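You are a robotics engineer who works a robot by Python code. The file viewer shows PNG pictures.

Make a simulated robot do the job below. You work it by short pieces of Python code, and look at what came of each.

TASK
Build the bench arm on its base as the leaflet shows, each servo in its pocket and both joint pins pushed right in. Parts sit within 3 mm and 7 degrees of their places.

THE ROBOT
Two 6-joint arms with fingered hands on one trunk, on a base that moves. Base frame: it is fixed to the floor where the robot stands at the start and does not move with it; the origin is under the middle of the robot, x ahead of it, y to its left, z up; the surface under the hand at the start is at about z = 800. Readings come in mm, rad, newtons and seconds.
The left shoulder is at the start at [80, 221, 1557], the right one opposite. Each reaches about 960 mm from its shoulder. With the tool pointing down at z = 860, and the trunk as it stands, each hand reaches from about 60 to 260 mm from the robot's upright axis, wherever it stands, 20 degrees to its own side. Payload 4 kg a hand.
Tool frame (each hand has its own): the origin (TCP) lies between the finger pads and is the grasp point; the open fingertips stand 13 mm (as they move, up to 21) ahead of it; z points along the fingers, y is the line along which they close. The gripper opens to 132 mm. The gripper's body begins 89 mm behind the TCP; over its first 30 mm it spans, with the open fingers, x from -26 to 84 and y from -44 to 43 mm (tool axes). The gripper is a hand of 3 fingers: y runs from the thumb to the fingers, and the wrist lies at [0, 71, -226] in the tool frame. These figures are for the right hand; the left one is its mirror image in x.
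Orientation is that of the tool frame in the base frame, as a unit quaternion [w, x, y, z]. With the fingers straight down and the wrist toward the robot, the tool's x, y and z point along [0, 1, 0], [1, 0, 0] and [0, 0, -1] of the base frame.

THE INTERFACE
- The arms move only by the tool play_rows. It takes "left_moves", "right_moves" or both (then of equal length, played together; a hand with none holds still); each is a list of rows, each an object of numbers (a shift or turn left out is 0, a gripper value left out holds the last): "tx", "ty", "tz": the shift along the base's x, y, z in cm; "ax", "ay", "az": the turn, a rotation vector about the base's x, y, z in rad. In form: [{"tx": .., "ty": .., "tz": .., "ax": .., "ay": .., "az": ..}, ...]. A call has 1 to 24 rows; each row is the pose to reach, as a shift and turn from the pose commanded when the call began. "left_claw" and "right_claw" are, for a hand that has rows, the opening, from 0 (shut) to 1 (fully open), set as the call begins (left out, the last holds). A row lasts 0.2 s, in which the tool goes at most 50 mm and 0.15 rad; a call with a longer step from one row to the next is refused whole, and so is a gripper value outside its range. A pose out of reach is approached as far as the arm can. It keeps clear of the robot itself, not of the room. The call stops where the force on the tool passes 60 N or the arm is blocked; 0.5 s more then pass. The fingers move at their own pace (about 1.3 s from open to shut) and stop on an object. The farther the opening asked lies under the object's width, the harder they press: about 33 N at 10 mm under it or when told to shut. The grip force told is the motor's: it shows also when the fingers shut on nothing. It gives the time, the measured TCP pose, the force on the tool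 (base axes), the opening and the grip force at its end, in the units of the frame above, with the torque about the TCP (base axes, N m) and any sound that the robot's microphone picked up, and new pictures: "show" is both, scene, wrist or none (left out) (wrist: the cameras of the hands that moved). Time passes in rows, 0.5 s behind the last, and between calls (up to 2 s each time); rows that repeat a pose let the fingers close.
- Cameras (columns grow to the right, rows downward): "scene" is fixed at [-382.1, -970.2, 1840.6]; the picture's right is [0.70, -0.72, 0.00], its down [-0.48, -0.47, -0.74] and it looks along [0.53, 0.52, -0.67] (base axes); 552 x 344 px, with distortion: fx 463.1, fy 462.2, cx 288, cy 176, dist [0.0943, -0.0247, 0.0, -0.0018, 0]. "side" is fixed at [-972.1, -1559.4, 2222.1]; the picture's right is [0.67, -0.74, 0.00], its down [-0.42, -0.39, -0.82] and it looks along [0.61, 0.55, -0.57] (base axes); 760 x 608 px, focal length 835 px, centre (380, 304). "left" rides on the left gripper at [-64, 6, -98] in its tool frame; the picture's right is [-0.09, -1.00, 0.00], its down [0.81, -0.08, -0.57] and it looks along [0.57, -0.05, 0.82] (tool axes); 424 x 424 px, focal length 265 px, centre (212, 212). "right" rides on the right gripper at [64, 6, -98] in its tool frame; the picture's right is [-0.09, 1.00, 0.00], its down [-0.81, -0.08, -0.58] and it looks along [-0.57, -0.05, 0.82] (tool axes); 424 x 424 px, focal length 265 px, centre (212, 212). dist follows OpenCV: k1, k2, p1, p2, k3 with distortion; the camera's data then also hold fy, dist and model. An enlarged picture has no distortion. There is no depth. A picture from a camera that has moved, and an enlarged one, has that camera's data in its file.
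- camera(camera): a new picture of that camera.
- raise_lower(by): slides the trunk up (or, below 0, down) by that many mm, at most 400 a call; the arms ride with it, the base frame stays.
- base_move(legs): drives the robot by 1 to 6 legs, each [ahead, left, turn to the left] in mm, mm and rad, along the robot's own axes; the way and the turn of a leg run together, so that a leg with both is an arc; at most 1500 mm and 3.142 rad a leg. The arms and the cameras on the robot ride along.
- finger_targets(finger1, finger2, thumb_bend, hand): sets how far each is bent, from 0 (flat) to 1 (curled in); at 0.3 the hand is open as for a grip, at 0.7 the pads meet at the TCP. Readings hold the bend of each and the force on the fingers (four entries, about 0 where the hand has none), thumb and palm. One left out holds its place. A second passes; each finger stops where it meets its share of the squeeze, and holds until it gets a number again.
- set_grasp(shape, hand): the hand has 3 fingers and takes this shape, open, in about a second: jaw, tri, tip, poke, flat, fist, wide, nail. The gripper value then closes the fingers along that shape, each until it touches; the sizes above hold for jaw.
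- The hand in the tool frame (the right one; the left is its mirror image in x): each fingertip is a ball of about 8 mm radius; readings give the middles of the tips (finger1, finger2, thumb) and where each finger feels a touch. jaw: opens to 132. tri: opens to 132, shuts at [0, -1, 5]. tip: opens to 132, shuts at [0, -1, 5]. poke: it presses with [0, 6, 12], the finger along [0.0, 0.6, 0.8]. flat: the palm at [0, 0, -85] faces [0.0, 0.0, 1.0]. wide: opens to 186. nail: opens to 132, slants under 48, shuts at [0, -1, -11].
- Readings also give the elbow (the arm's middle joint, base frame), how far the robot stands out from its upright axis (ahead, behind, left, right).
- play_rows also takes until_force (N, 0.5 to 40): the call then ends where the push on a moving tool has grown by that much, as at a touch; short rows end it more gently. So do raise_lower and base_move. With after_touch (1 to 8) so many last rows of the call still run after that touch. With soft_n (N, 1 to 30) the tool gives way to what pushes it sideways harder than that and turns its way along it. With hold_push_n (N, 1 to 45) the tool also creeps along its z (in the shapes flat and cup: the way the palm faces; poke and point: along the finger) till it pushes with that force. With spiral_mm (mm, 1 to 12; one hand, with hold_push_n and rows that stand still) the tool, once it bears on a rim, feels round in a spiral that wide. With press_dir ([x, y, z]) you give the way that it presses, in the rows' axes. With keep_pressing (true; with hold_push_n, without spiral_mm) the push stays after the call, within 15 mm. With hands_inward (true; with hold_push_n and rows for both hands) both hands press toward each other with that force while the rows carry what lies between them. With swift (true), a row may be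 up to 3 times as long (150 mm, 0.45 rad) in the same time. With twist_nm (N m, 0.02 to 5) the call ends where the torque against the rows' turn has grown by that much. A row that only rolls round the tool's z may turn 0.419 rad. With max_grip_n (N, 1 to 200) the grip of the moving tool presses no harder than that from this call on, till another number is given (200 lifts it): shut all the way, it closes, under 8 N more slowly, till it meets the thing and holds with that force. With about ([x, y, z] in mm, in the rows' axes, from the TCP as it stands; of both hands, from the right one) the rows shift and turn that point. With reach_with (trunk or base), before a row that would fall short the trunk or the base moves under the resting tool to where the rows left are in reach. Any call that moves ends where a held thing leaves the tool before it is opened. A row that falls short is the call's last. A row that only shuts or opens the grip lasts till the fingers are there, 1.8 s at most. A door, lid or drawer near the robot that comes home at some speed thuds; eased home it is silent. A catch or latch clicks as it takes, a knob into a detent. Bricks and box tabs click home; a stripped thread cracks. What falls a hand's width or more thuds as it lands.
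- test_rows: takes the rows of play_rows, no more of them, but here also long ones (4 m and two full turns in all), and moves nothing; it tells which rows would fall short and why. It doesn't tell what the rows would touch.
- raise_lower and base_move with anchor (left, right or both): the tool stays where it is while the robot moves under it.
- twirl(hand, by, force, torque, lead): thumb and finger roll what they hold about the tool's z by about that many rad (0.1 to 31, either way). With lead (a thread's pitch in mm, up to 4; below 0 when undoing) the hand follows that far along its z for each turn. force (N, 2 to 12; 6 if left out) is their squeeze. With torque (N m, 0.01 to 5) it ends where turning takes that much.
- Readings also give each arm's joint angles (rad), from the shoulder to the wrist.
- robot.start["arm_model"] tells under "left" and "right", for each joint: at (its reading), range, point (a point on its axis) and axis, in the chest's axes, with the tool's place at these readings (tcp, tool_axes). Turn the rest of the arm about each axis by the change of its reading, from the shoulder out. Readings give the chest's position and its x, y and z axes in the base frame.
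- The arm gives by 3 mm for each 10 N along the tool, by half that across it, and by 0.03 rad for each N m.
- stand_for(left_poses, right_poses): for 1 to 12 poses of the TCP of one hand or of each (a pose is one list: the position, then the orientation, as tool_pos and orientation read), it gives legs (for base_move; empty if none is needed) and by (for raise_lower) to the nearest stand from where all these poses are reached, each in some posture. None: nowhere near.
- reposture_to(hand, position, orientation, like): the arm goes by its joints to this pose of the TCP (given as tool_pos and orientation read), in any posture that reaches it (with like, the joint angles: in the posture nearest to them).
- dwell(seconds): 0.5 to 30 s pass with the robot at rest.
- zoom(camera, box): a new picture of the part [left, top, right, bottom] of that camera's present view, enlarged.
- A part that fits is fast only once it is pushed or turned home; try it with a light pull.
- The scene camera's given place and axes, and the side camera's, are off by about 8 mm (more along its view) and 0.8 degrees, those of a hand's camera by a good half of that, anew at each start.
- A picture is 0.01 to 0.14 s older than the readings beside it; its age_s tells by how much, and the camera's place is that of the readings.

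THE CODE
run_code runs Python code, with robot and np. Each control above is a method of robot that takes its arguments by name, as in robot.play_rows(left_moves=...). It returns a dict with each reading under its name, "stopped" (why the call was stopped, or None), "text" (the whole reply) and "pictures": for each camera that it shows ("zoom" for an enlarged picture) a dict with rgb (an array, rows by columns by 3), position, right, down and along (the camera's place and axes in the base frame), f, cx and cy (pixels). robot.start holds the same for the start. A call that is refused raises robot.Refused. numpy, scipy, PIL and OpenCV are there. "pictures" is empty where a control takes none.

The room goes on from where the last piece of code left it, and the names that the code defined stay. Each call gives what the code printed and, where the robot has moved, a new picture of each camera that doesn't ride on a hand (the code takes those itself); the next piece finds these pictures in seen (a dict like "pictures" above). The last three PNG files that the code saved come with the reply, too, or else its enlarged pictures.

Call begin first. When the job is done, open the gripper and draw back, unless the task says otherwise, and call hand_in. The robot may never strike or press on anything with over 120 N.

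Request:
begin()

```text
The code runs in /workdir/runs/start0.
time: 0.0
left_tool_pos: [600.5, 221.6, 940.8]
left_orientation: [-0.001, 0.707, 0.707, -0.001]
left_wrist_force: [0.2, 0.1, 0.4]
left_wrist_torque: [-0.01, 0.0, -0.03]
left_gripper_width: 132.0
left_gripper_force: 0.1
left_shape: jaw
left_bend: [0.3, 0.3, 0.3]
left_finger forces: [0.1, 0.0, 0.1, 0.1, 0.0, 0.0]
left_fingertips: [[-12.2, 73.3, 4.7], [12.4, 74.7, 4.8], [0.7, -74.6, 3.5]]
left_joint angles: [0.0, 0.679, 0.0, 0.648, 0.0, -2.023, 0.0]
left_elbow: [346.8, 222.0, 1289.2]
right_tool_pos: [585.0, -92.4, 943.1]
right_orientation: [0.0, 0.707, 0.707, -0.001]
right_wrist_force: [-0.6, -0.1, 0.3]
right_wrist_torque: [-0.01, -0.03, 0.01]
right_gripper_width: 131.9
right_gripper_force: 0.1
right_shape: jaw
right_bend: [0.3, 0.3, 0.3]
right_finger forces: [0.1, 0.1, 0.0, 0.1, 0.0, 0.0]
right_fingertips: [[12.3, 73.4, 5.3], [-12.1, 74.5, 5.4], [1.0, -74.6, 4.5]]
right_joint angles: [-0.222, 0.663, 0.0, 0.681, 0.157, -2.023, 0.239]
right_elbow: [333.5, -163.7, 1285.1]
trunk travel left (down, up): [-809.0, 31.0]
robot x, y, heading: [0.1, -2.2, 0.0]
stands out: [727.0, 290.0, 293.0, 306.0]
chest position: [5.2, 0.2, 1556.7]
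chest axes: [[1.0, 0.0, -0.0035], [0.0, 1.0, -0.0003], [0.0035, 0.0003, 1.0]]
at 0 s; pictures: scene, side
```

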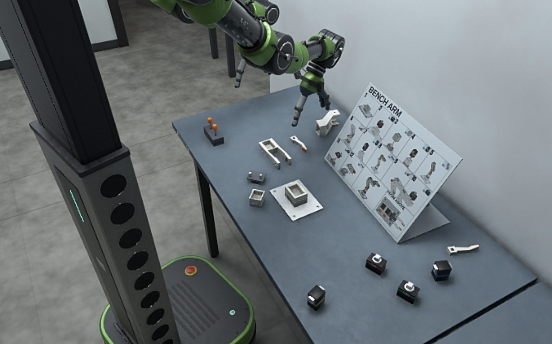

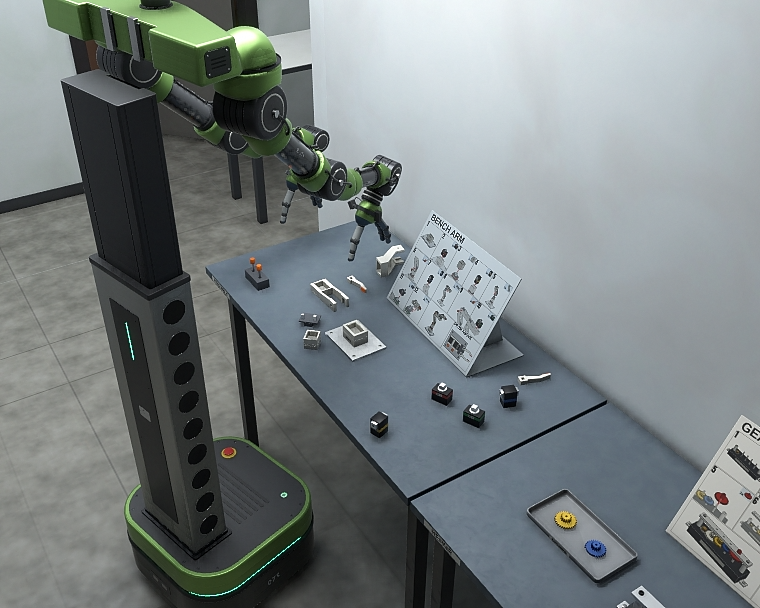

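```python
print(robot.start.keys())
print(robot.start["arm_model"])
from PIL import Image
def save(p,name,scale=1):
    im=Image.fromarray(np.asarray(p['rgb'] if isinstance(p,dict) else p).astype(np.uint8))
    if scale!=1: im=im.resize((int(im.width*scale),int(im.height*scale)),Image.LANCZOS)
    im.save(name)
r=robot.zoom(camera='side',box=[380,205,530,380]); p=r['pictures']['zoom']; print(p['rgb'].shape, {k:v for k,v in p.items() if k!='rgb'}); save(p,'a.png')
r=robot.zoom(camera='scene',box=[320,75,470,250]); save(r['pictures']['zoom'],'b.png')
r=robot.camera(camera='right'); save(r['pictures']['right'],'c.png',2)
```

```text
dict_keys(['stopped', 'text', 'time', 'left_tool_pos', 'left_orientation', 'left_wrist_force', 'left_wrist_torque', 'left_gripper_width', 'left_gripper_force', 'left_shape', 'left_bend', 'left_finger forces', 'left_fingertips', 'left_joint angles', 'left_elbow', 'right_tool_pos', 'right_orientation', 'right_wrist_force', 'right_wrist_torque', 'right_gripper_width', 'right_gripper_force', 'right_shape', 'right_bend', 'right_finger forces', 'right_fingertips', 'right_joint angles', 'right_elbow', 'trunk travel left (down, up)', 'robot x, y, heading', 'stands out', 'chest position', 'chest axes', 'pictures', 'arm_model'])
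{'left': {'at': [0.0, 0.67911, 0.0, 0.64787, 0.0, -2.02336, 0.0], 'range': [[-1.8675, 1.8675], [-1.15192, 2.16421], [0.0, 0.0], [0.03491, 2.56563], [-2.86234, 2.86234], [-2.00713, 2.00713], [-3.00197, 3.00197]], 'point': [[74.1, 220.3, 104.1], [74.5, 220.3, 0.5], [145.5, 220.3, -86.8], [340.5, 220.4, -266.5], [437.8, 220.4, -329.4], [663.7, 220.4, -384.7], [619.0, 220.5, -438.6]], 'axis': [[-0.0035, -0.0003, 1.0], [0.0, -1.0, -0.0003], [0.0, 0.0, 0.0], [0.0, -1.0, -0.0003], [-0.9713, -0.0001, 0.2379], [0.0, -1.0, -0.0004], [0.6386, -0.0003, 0.7695]], 'slides': [False, False, False, False, False, False, False], 'tcp': [594.2, 220.5, -610.7], 'tool_axes': [[0.0, 1.0, 0.0004], [1.0, 0.0, 0.0055], [0.0055, 0.0004, -1.0]]}, 'right': {'at': [-0.22131, 0.6627, 0.0, 0.68085, 0.15691, -2.02231, 0.23998], 'range': [[-1.8675, 1.8675], [-1.15192, 2.16421], [0.0, 0.0], [0.03491, 2.56563], [-2.86234, 2.86234], [-2.00713, 2.00713], [-3.00197, 3.00197]], 'point': [[74.1, -221.4, 103.9], [74.5, -221.4, 0.3], [142.3, -206.1, -88.1], [329.7, -164.0, -271.0], [425.6, -142.5, -332.3], [646.9, -92.7, -383.9], [602.2, -92.7, -437.8]], 'axis': [[0.0035, 0.0003, -1.0], [0.2195, -0.9756, 0.0004], [0.0, 0.0, 0.0], [0.2195, -0.9756, 0.0004], [0.9513, 0.214, -0.2219], [0.183, -0.9713, -0.1519], [-0.6382, 0.0002, -0.7698]], 'slides': [False, False, False, False, False, False, False], 'tcp': [577.5, -92.7, -609.9], 'tool_axes': [[-0.0001, 1.0, 0.0003], [1.0, 0.0001, 0.0059], [0.0059, 0.0003, -1.0]]}}
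(608, 760, 3) {'position': array([ -972.1, -1559.4,  2222.1]), 'right': array([ 0.6743, -0.7384,  0.    ]), 'down': array([-0.4222, -0.3855, -0.8205]), 'along': array([ 0.6058,  0.5533, -0.5717]), 'f': 2901.8, 'cx': 119.4, 'cy': 344.0, 'age_s': 0.03}
at 0 s; pictures: a.png, b.png, c.png
```

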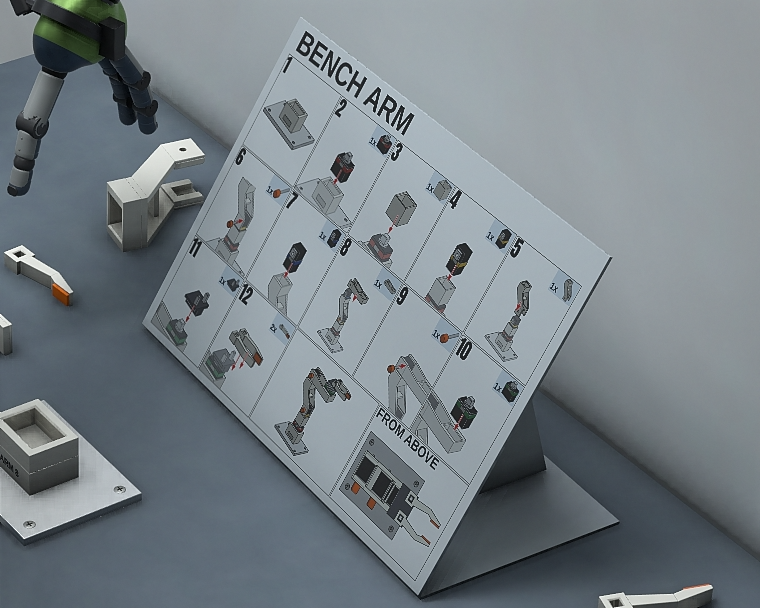

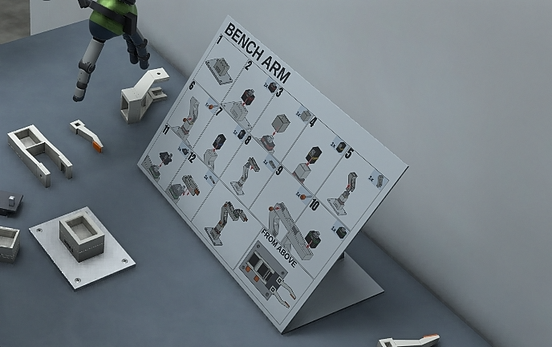

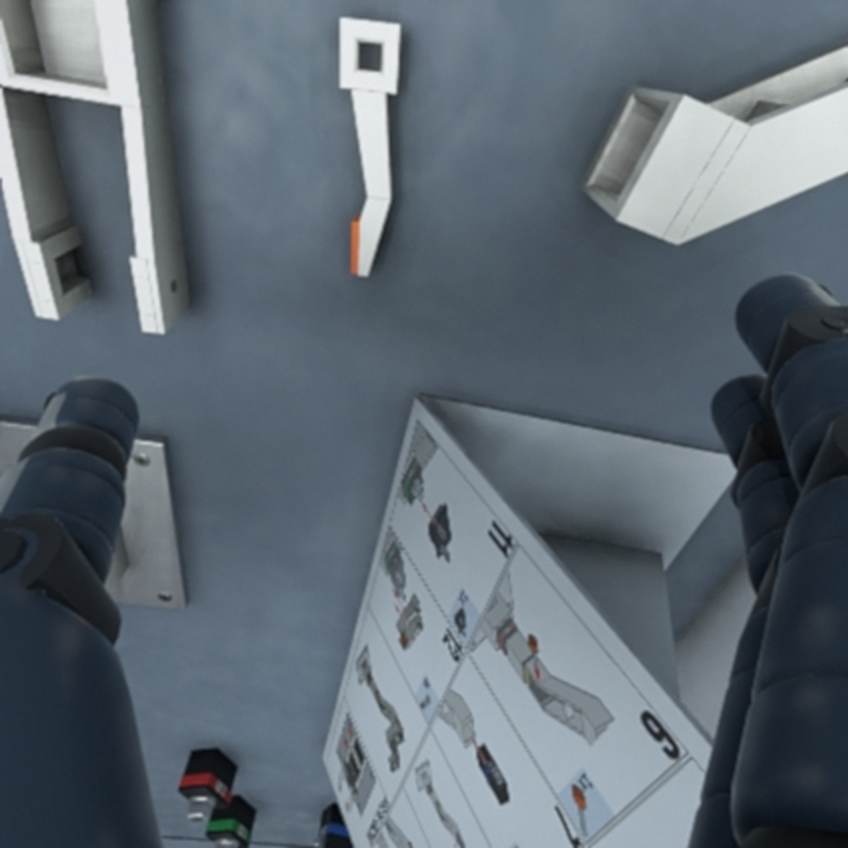

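```python
r=robot.zoom(camera='side',box=[235,235,415,375]); save(r['pictures']['zoom'],'a.png',1.5)
r=robot.zoom(camera='side',box=[360,340,560,460]); save(r['pictures']['zoom'],'b.png',1.5)
r=robot.camera(camera='left'); save(r['pictures']['left'],'c.png',2)
print({k:v for k,v in r['pictures']['left'].items() if k!='rgb'})
print({k:v for k,v in robot.start['pictures']['scene'].items() if k!='rgb'})
```

```text
{'position': array([ 606.8,  156. , 1040.5]), 'right': array([-0.9956, -0.0933,  0.0028]), 'down': array([-0.0747,  0.8146,  0.5751]), 'along': array([-0.0559,  0.5724, -0.8181]), 'f': 264.7, 'cx': 212.0, 'cy': 212.0, 'age_s': 0.032}
{'position': array([-382.1, -970.2, 1840.6]), 'right': array([ 0.6986, -0.7155,  0.    ]), 'down': array([-0.4823, -0.4709, -0.7387]), 'along': array([ 0.5286,  0.516 , -0.674 ]), 'f': 463.1, 'cx': 288.0, 'cy': 176.0, 'fy': 462.2, 'dist': array([ 0.0943, -0.0247,  0.    , -0.0018,  0.    ]), 'model': 'radial', 'age_s': 0.033}
at 0 s; pictures: a.png, b.png, c.png
```

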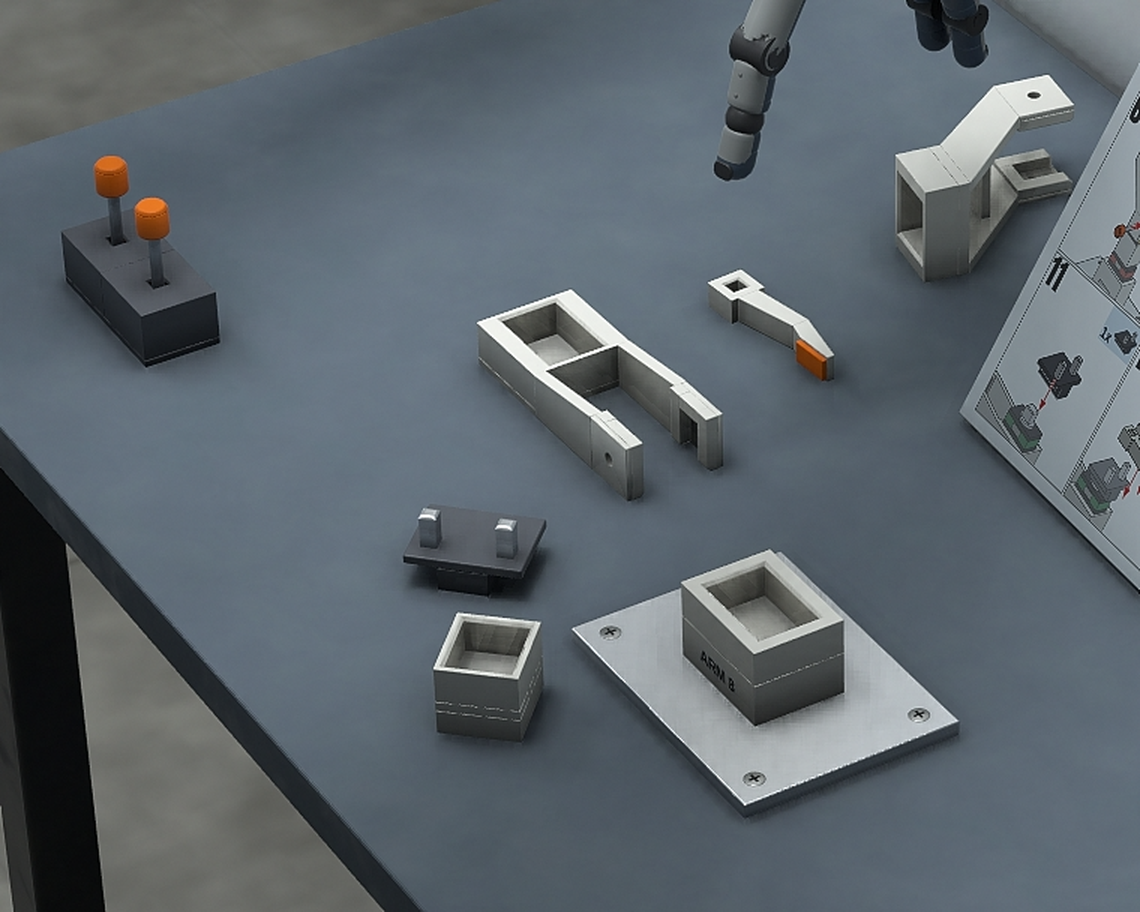

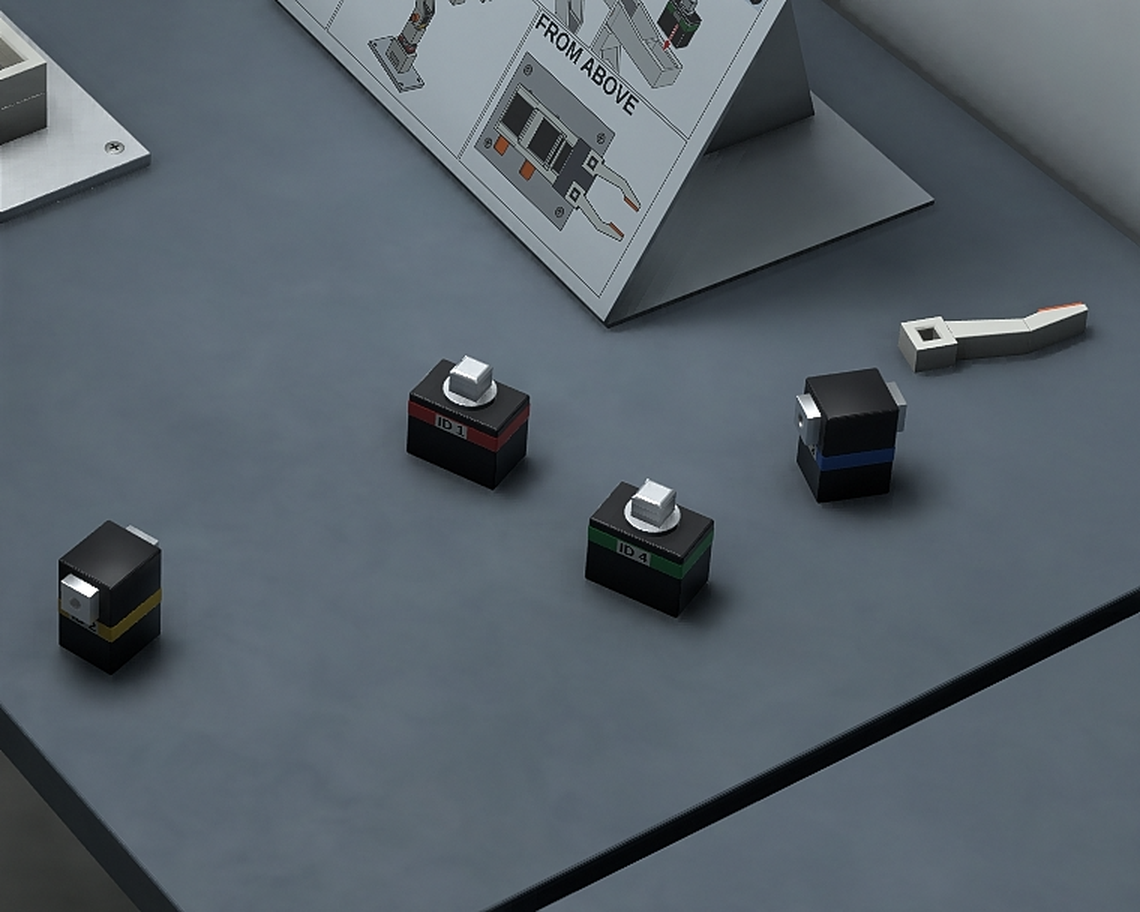

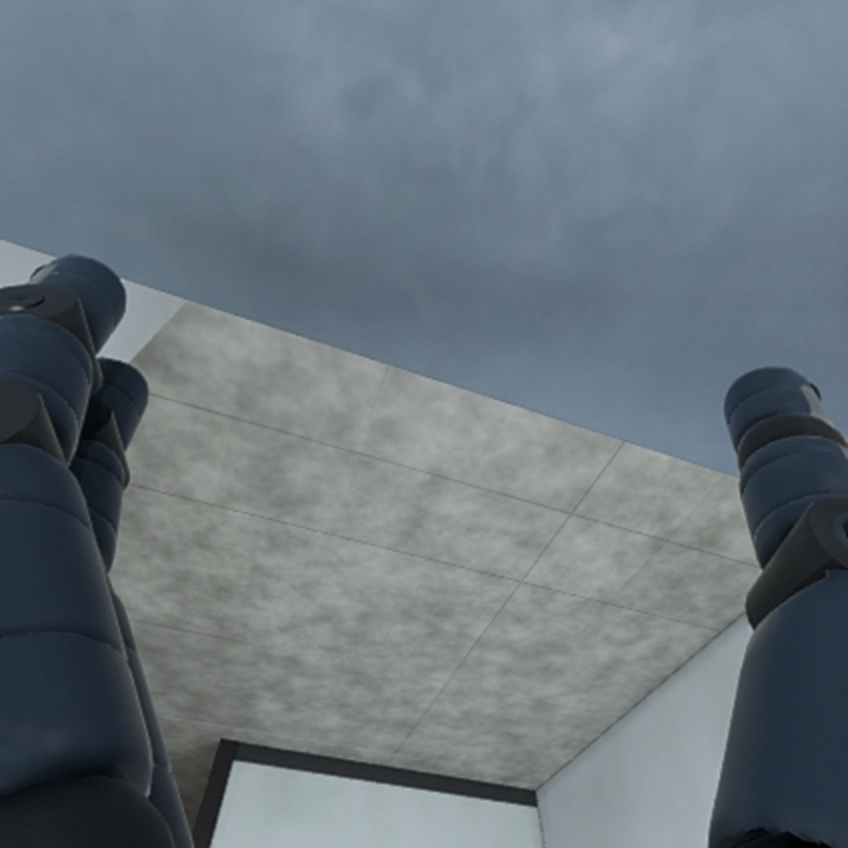

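```python
import cv2
from scipy.spatial.transform import Rotation as Rot
np.set_printoptions(precision=2,suppress=True,linewidth=150)
def camR(p): return np.array([p['right'],p['down'],p['along']],float)
def ray(p,u,v):
    x=(u-p['cx'])/p['f']; y=(v-p['cy'])/p.get('fy',p['f'])
    if 'dist' in p and p['dist'] is not None:
        K=np.eye(3); q=cv2.undistortPoints(np.array([[[x,y]]],float),K,np.array(p['dist'],float))[0,0]; x,y=q
    d=camR(p).T@np.array([x,y,1.]); return np.array(p['position'],float), d/np.linalg.norm(d)
def onz(p,u,v,z=800):
    o,d=ray(p,u,v); return o+d*(z-o[2])/d[2]
def onplane(p,u,v,P,n):
    o,d=ray(p,u,v); n=np.array(n,float); return o+d*((np.array(P)-o)@n)/(d@n)
def proj(p,X):
    X=np.asarray(X,float); c=(X-np.array(p['position']))@camR(p).T
    x=c[...,0]/c[...,2]; y=c[...,1]/c[...,2]
    if 'dist' in p and p['dist'] is not None:
        k1,k2,p1,p2,k3=p['dist']; r2=x*x+y*y; s=1+k1*r2+k2*r2*r2+k3*r2**3
        x,y=x*s+2*p1*x*y+p2*(r2+2*x*x), y*s+p1*(r2+2*y*y)+2*p2*x*y
    return np.stack([x*p['f']+p['cx'], y*p.get('fy',p['f'])+p['cy']],-1)
def tri(*obs):
    A=np.zeros((3,3));b=np.zeros(3); rs=[]
    for p,u,v in obs:
        o,d=ray(p,u,v); M=np.eye(3)-np.outer(d,d); A+=M;b+=M@o; rs.append((o,M))
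    X=np.linalg.solve(A,b); return X,[float(np.linalg.norm(M@(X-o))) for o,M in rs]
def Z(cam,box): return robot.zoom(camera=cam,box=[float(b) for b in box])['pictures']['zoom']
def C(cam): return robot.camera(camera=cam)['pictures'][cam]
def warp(p,O,U,V,W,H,interp=cv2.INTER_CUBIC):
    gu,gv=np.meshgrid(np.arange(W),np.arange(H))
    X=np.array(O)+gu[...,None]*np.array(U)+gv[...,None]*np.array(V)
    q=(proj(p,X)-0.5).astype(np.float32)
    h,w=p['rgb'].shape[:2]
    m=(q[...,0]>=1)&(q[...,0]<w-2)&(q[...,1]>=1)&(q[...,1]<h-2)&(((X-np.array(p['position']))@np.array(p['along']))>0)
    return cv2.remap(np.asarray(p['rgb']).astype(np.uint8),q[...,0],q[...,1],interp),m
pz=Z('side',[380,205,530,380]); ps=Z('scene',[320,75,470,250])
cs=[(302,17),(612,259),(419,597),(142,325)]; cc=[(226,14),(408,166),(283,332),(137,165)]
LC=[]
for a,b in zip(cs,cc):
    X,e=tri((pz,*a),(ps,*b)); print(X,e); LC.append(X)
BL=onz(pz,142,325,802); BR=onz(pz,419,597,802); print(BL,BR)
print(onz(ps,137,165,802),onz(ps,283,332,802))
```

```text
[ 529.78 -374.65 1194.29] [5.460240098372938, 5.460240098372742]
[ 509.14 -673.72 1120.25] [4.400325570155914, 4.400325570155707]
[ 403.76 -612.26  846.64] [8.422283219422566, 8.422283219422656]
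[ 507.78 -248.09  869.69] [12.195919802025918, 12.195919802026053]
[ 567.08 -180.06  802.  ] [ 437.78 -580.37  802.  ]
[ 584.2  -201.22  802.  ] [ 449.04 -598.68  802.  ]
at 0 s; pictures: 008_zoom.png, 009_zoom.png
```

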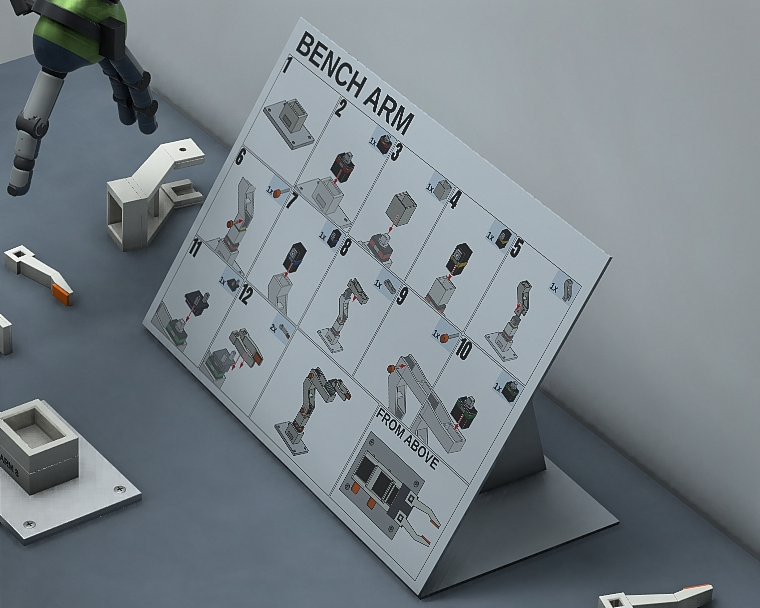

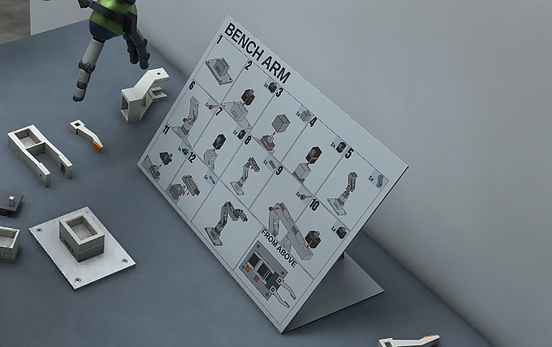

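```python
def norm_xy(p,pts): 
    pts=np.array(pts,float); return (pts-[p['cx'],p['cy']])/p['f']
W,H=2100,1485
Hm=cv2.getPerspectiveTransform(np.float32([[0,0],[W,0],[W,H],[0,H]]),np.float32(norm_xy(pz,cs)))
acc=np.zeros((H,W,3));cnt=np.zeros((H,W,1))
gu,gv=np.meshgrid(np.arange(W),np.arange(H)); q=np.stack([gu,gv,np.ones_like(gu)],-1)@Hm.T; q=q[...,:2]/q[...,2:]
for box in ([380,205,500,301],[410,235,530,331],[385,280,505,376],[410,280,530,376],[383,206,503,302],[405,255,525,351]):
    p=Z('side',box); qq=(q*p['f']+[p['cx'],p['cy']]-0.5).astype(np.float32)
    h,w=p['rgb'].shape[:2]
    m=((qq[...,0]>2)&(qq[...,0]<w-3)&(qq[...,1]>2)&(qq[...,1]<h-3))[...,None]
    acc+=cv2.remap(p['rgb'].astype(np.uint8),qq[...,0],qq[...,1],cv2.INTER_CUBIC)*m; cnt+=m
L=np.clip(acc/np.maximum(cnt,1)*1.35,0,255).astype(np.uint8)
save(L,'a.png',0.8)
```

```text
at 0 s; pictures: a.png
```

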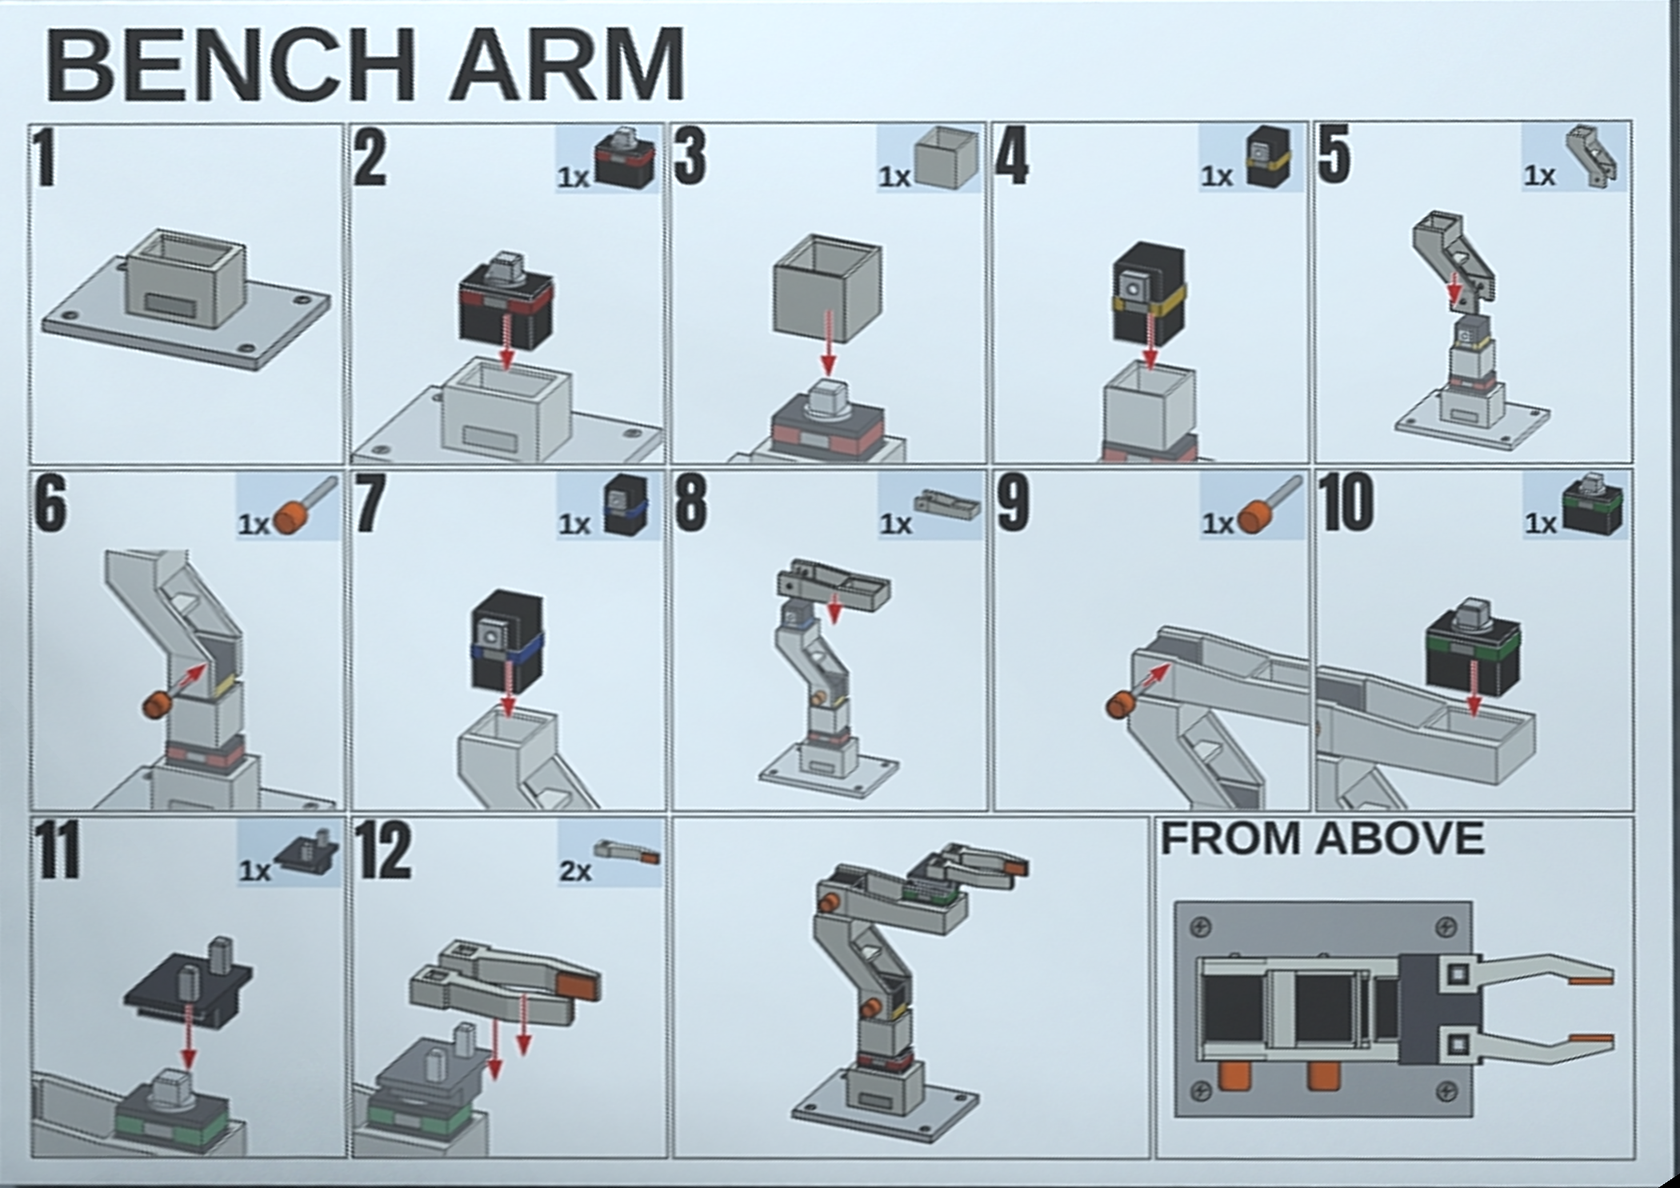

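```python
save(L[140:590,20:2060],'a.png',0.95)
save(L[580:1020,20:2060],'b.png',0.95)
save(L[1010:1460,20:2060],'c.png',0.95)
```

```text
at 0 s; pictures: a.png, b.png, c.png
```

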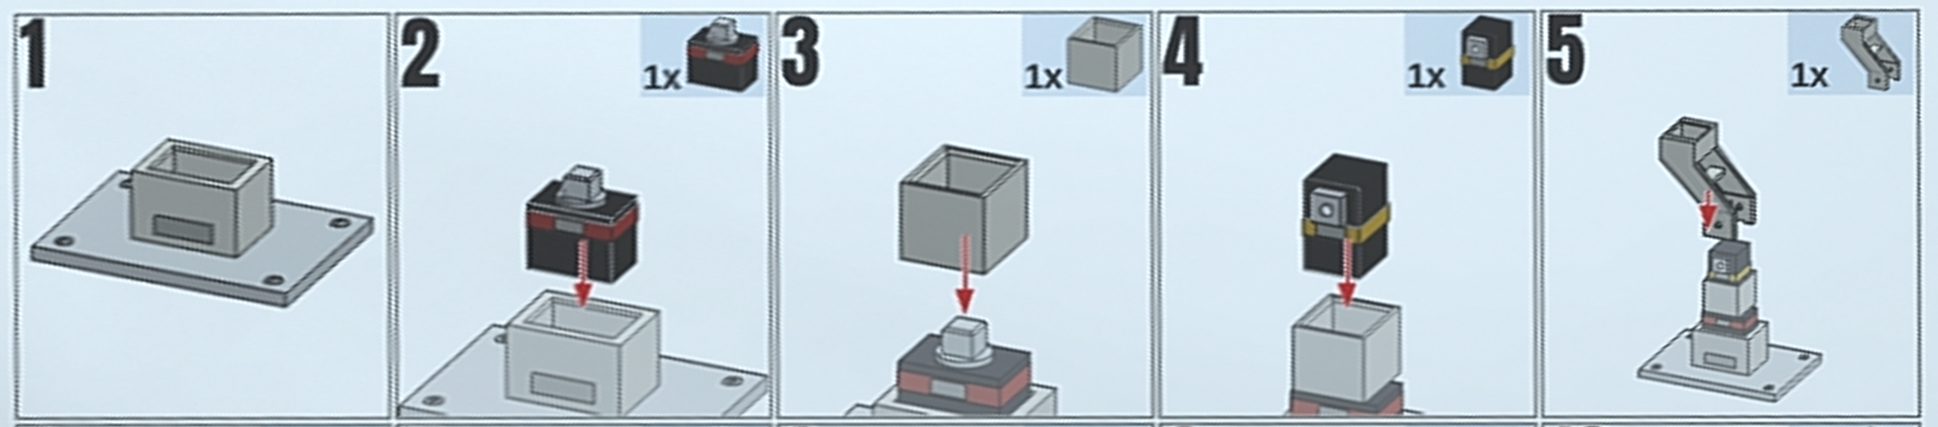

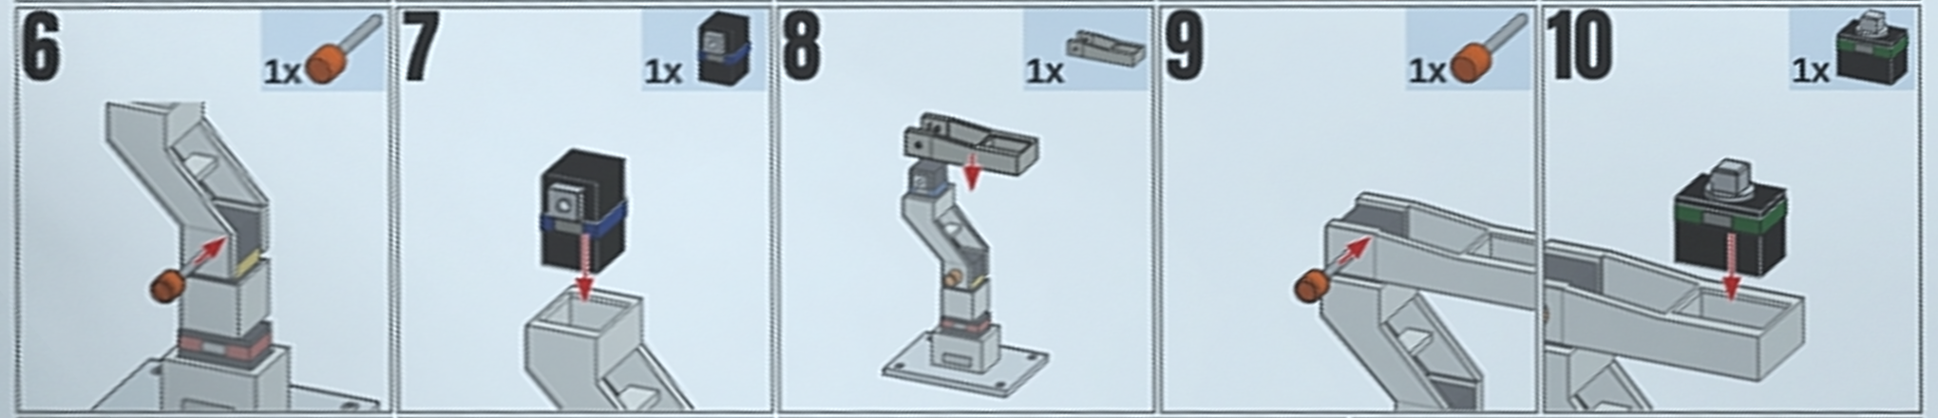

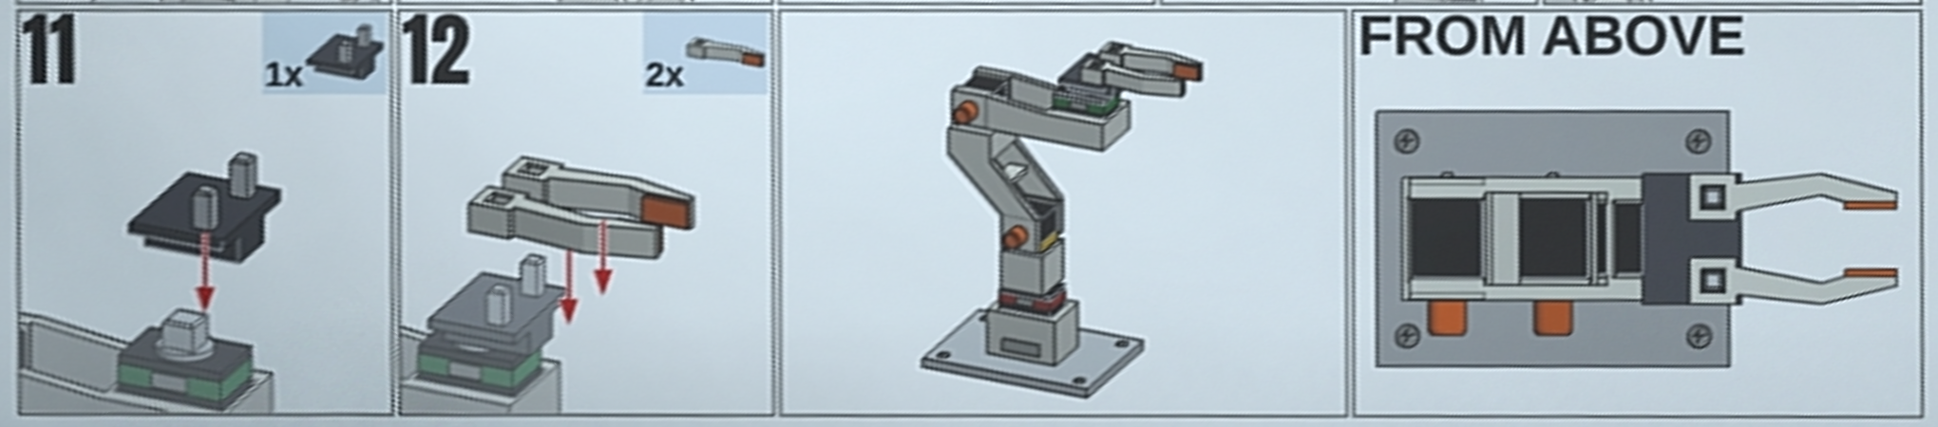

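```python
def zs(cam,box,name,sc=1):
    p=Z(cam,box); save(p,name,sc); return p
pA=zs('side',[290,265,400,370],'a.png',1.8)
pB=zs('side',[335,230,425,305],'b.png',1.5)
pC=zs('scene',[235,100,345,225],'c.png',2.5)
```

```text
at 0 s; pictures: a.png, b.png, c.png
```

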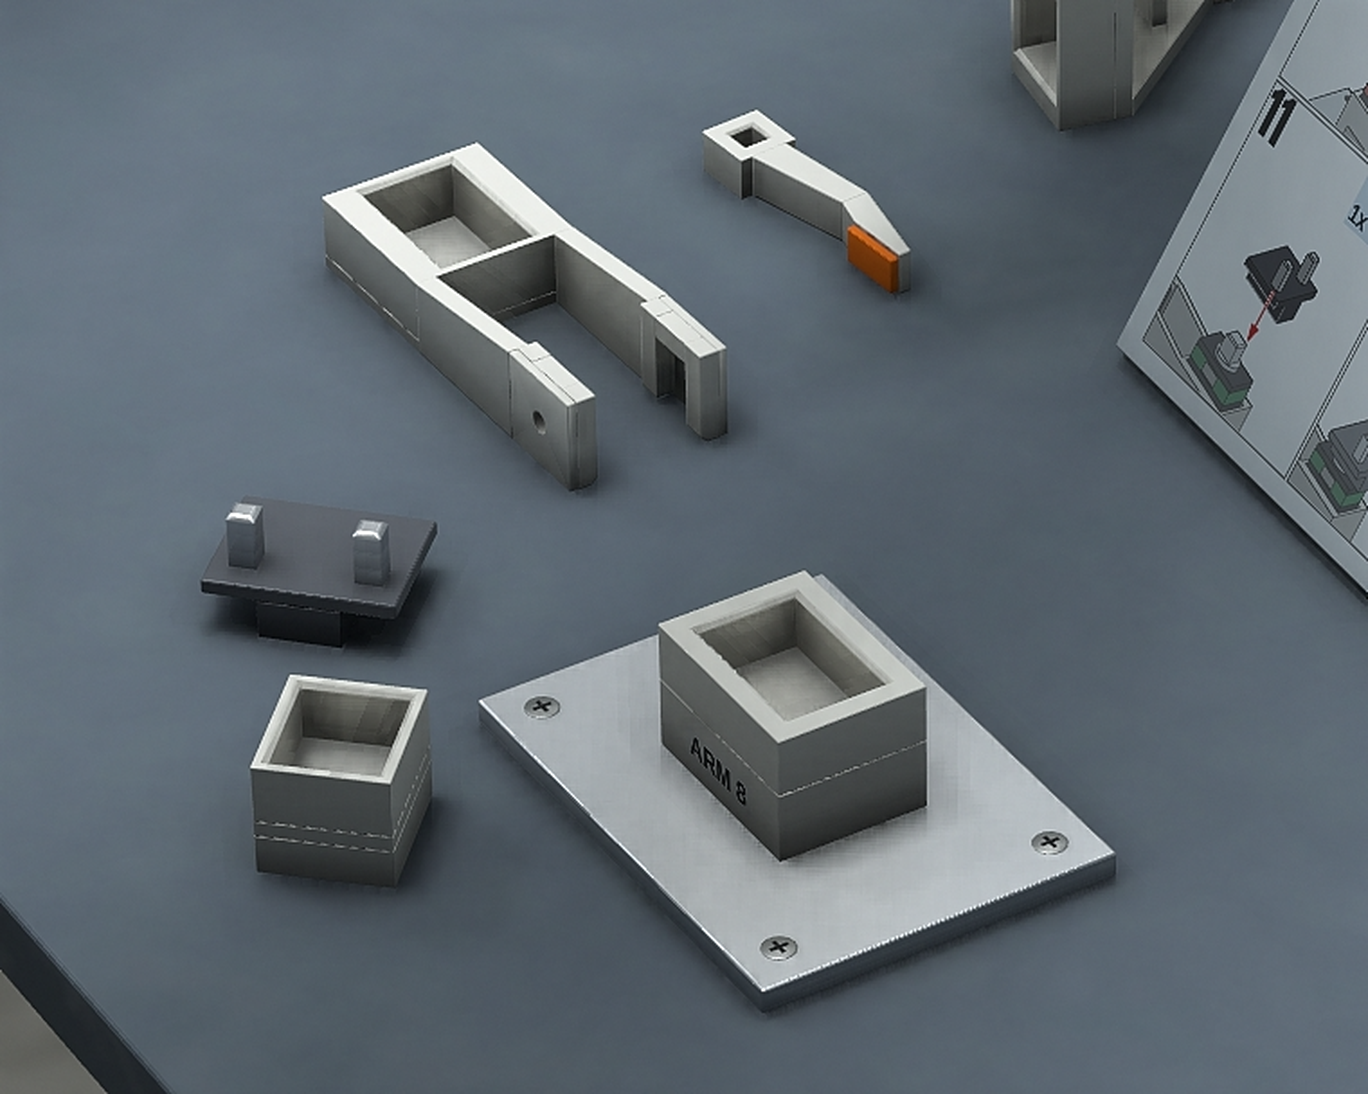

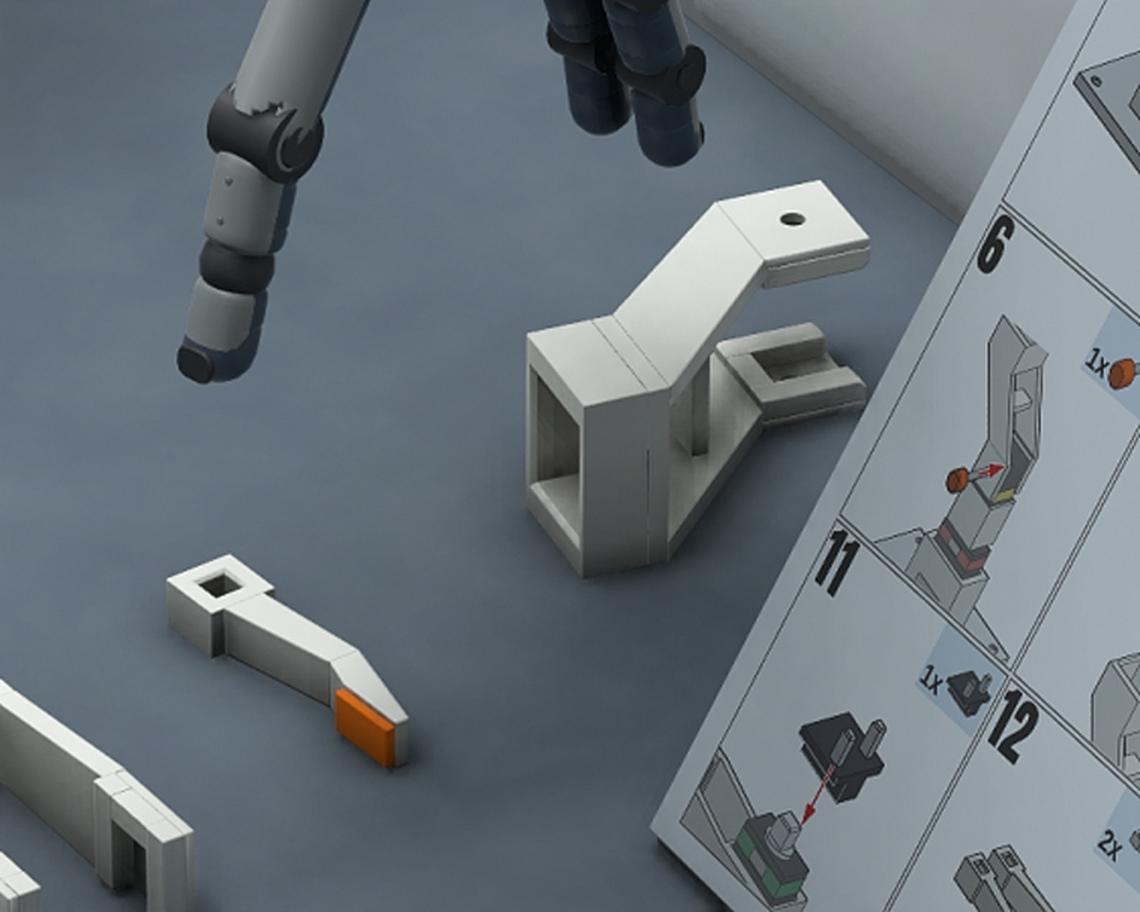

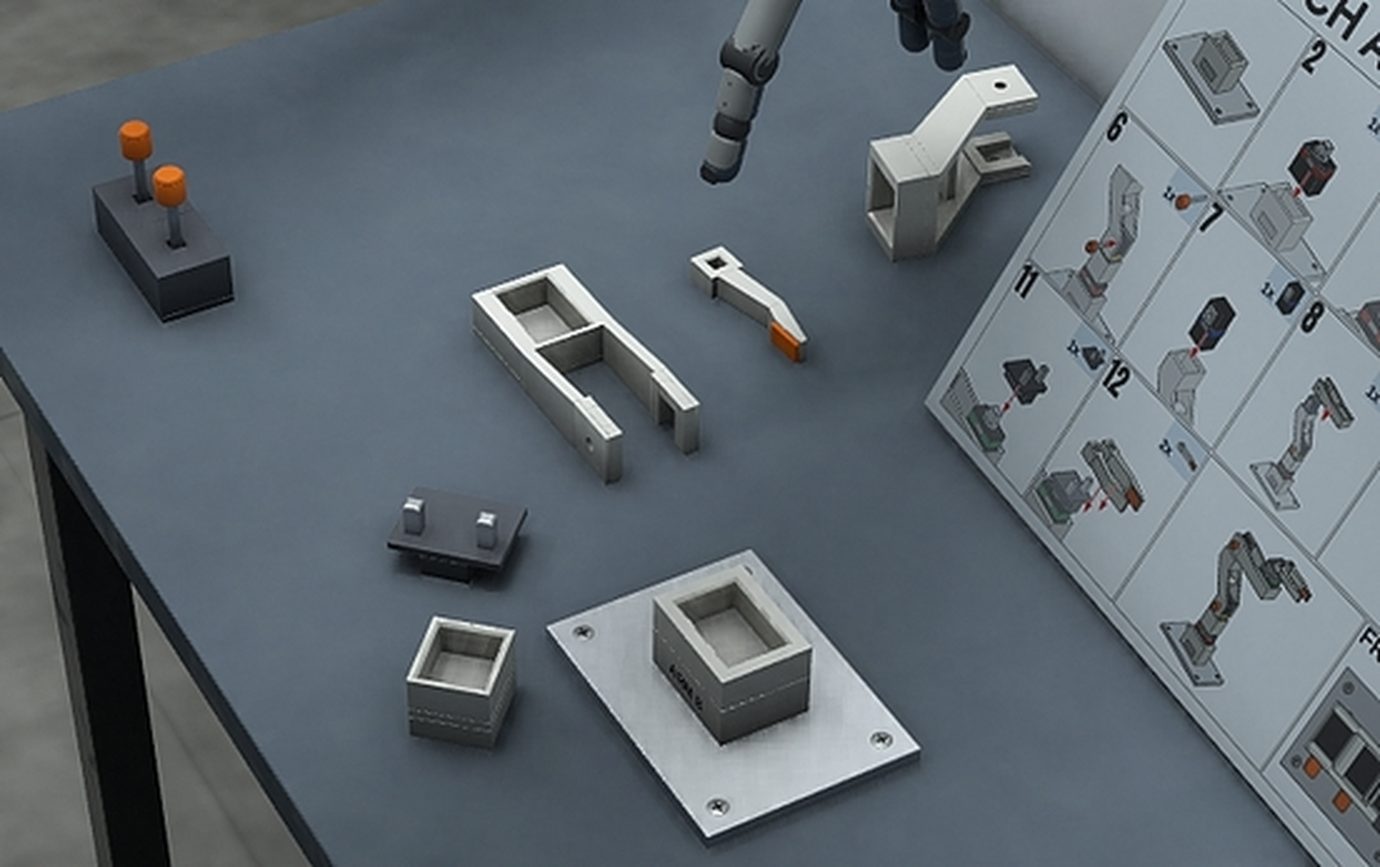

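```python
from PIL import ImageDraw
def topmap(ps,x0,x1,y0,y1,z=800,s=1.5,grid=50,name=None):
    # picture: up=+x, right=-y
    W=int((y1-y0)*s);H=int((x1-x0)*s)
    acc=np.zeros((H,W,3));cnt=np.zeros((H,W,1))
    for p in ps:
        im,m=warp(p,[x1-0.5/s,y1-0.5/s,z],[0,-1/s,0],[-1/s,0,0],W,H); acc+=im*m[...,None];cnt+=m[...,None]
    im=Image.fromarray((acc/np.maximum(cnt,1)).astype(np.uint8)); d=ImageDraw.Draw(im,'RGBA')
    if grid:
        for x in np.arange(np.ceil(x0/grid)*grid,x1,grid):
            d.line([(0,(x1-x)*s),(W,(x1-x)*s)],fill=(255,255,0,70)); d.text((2,(x1-x)*s),f'{x:.0f}',fill=(255,255,0,255))
        for y in np.arange(np.ceil(y0/grid)*grid,y1,grid):
            d.line([((y1-y)*s,0),((y1-y)*s,H)],fill=(255,255,0,70)); d.text(((y1-y)*s+2,2),f'{y:.0f}',fill=(255,255,0,255))
    if name: im.save(name)
    return im
ps_=[Z('side',b) for b in ([195,215,420,395],[330,310,620,520],[300,200,560,400],[250,300,480,500])]
topmap(ps_,-50,850,-950,400,s=1.2,name='a.png')
ps_=[Z('scene',b) for b in ([165,80,380,240],[290,200,552,344],[230,150,450,344])]
topmap(ps_,-50,850,-950,400,s=1.2,name='b.png');
```

```text
at 0 s; pictures: a.png, b.png
```

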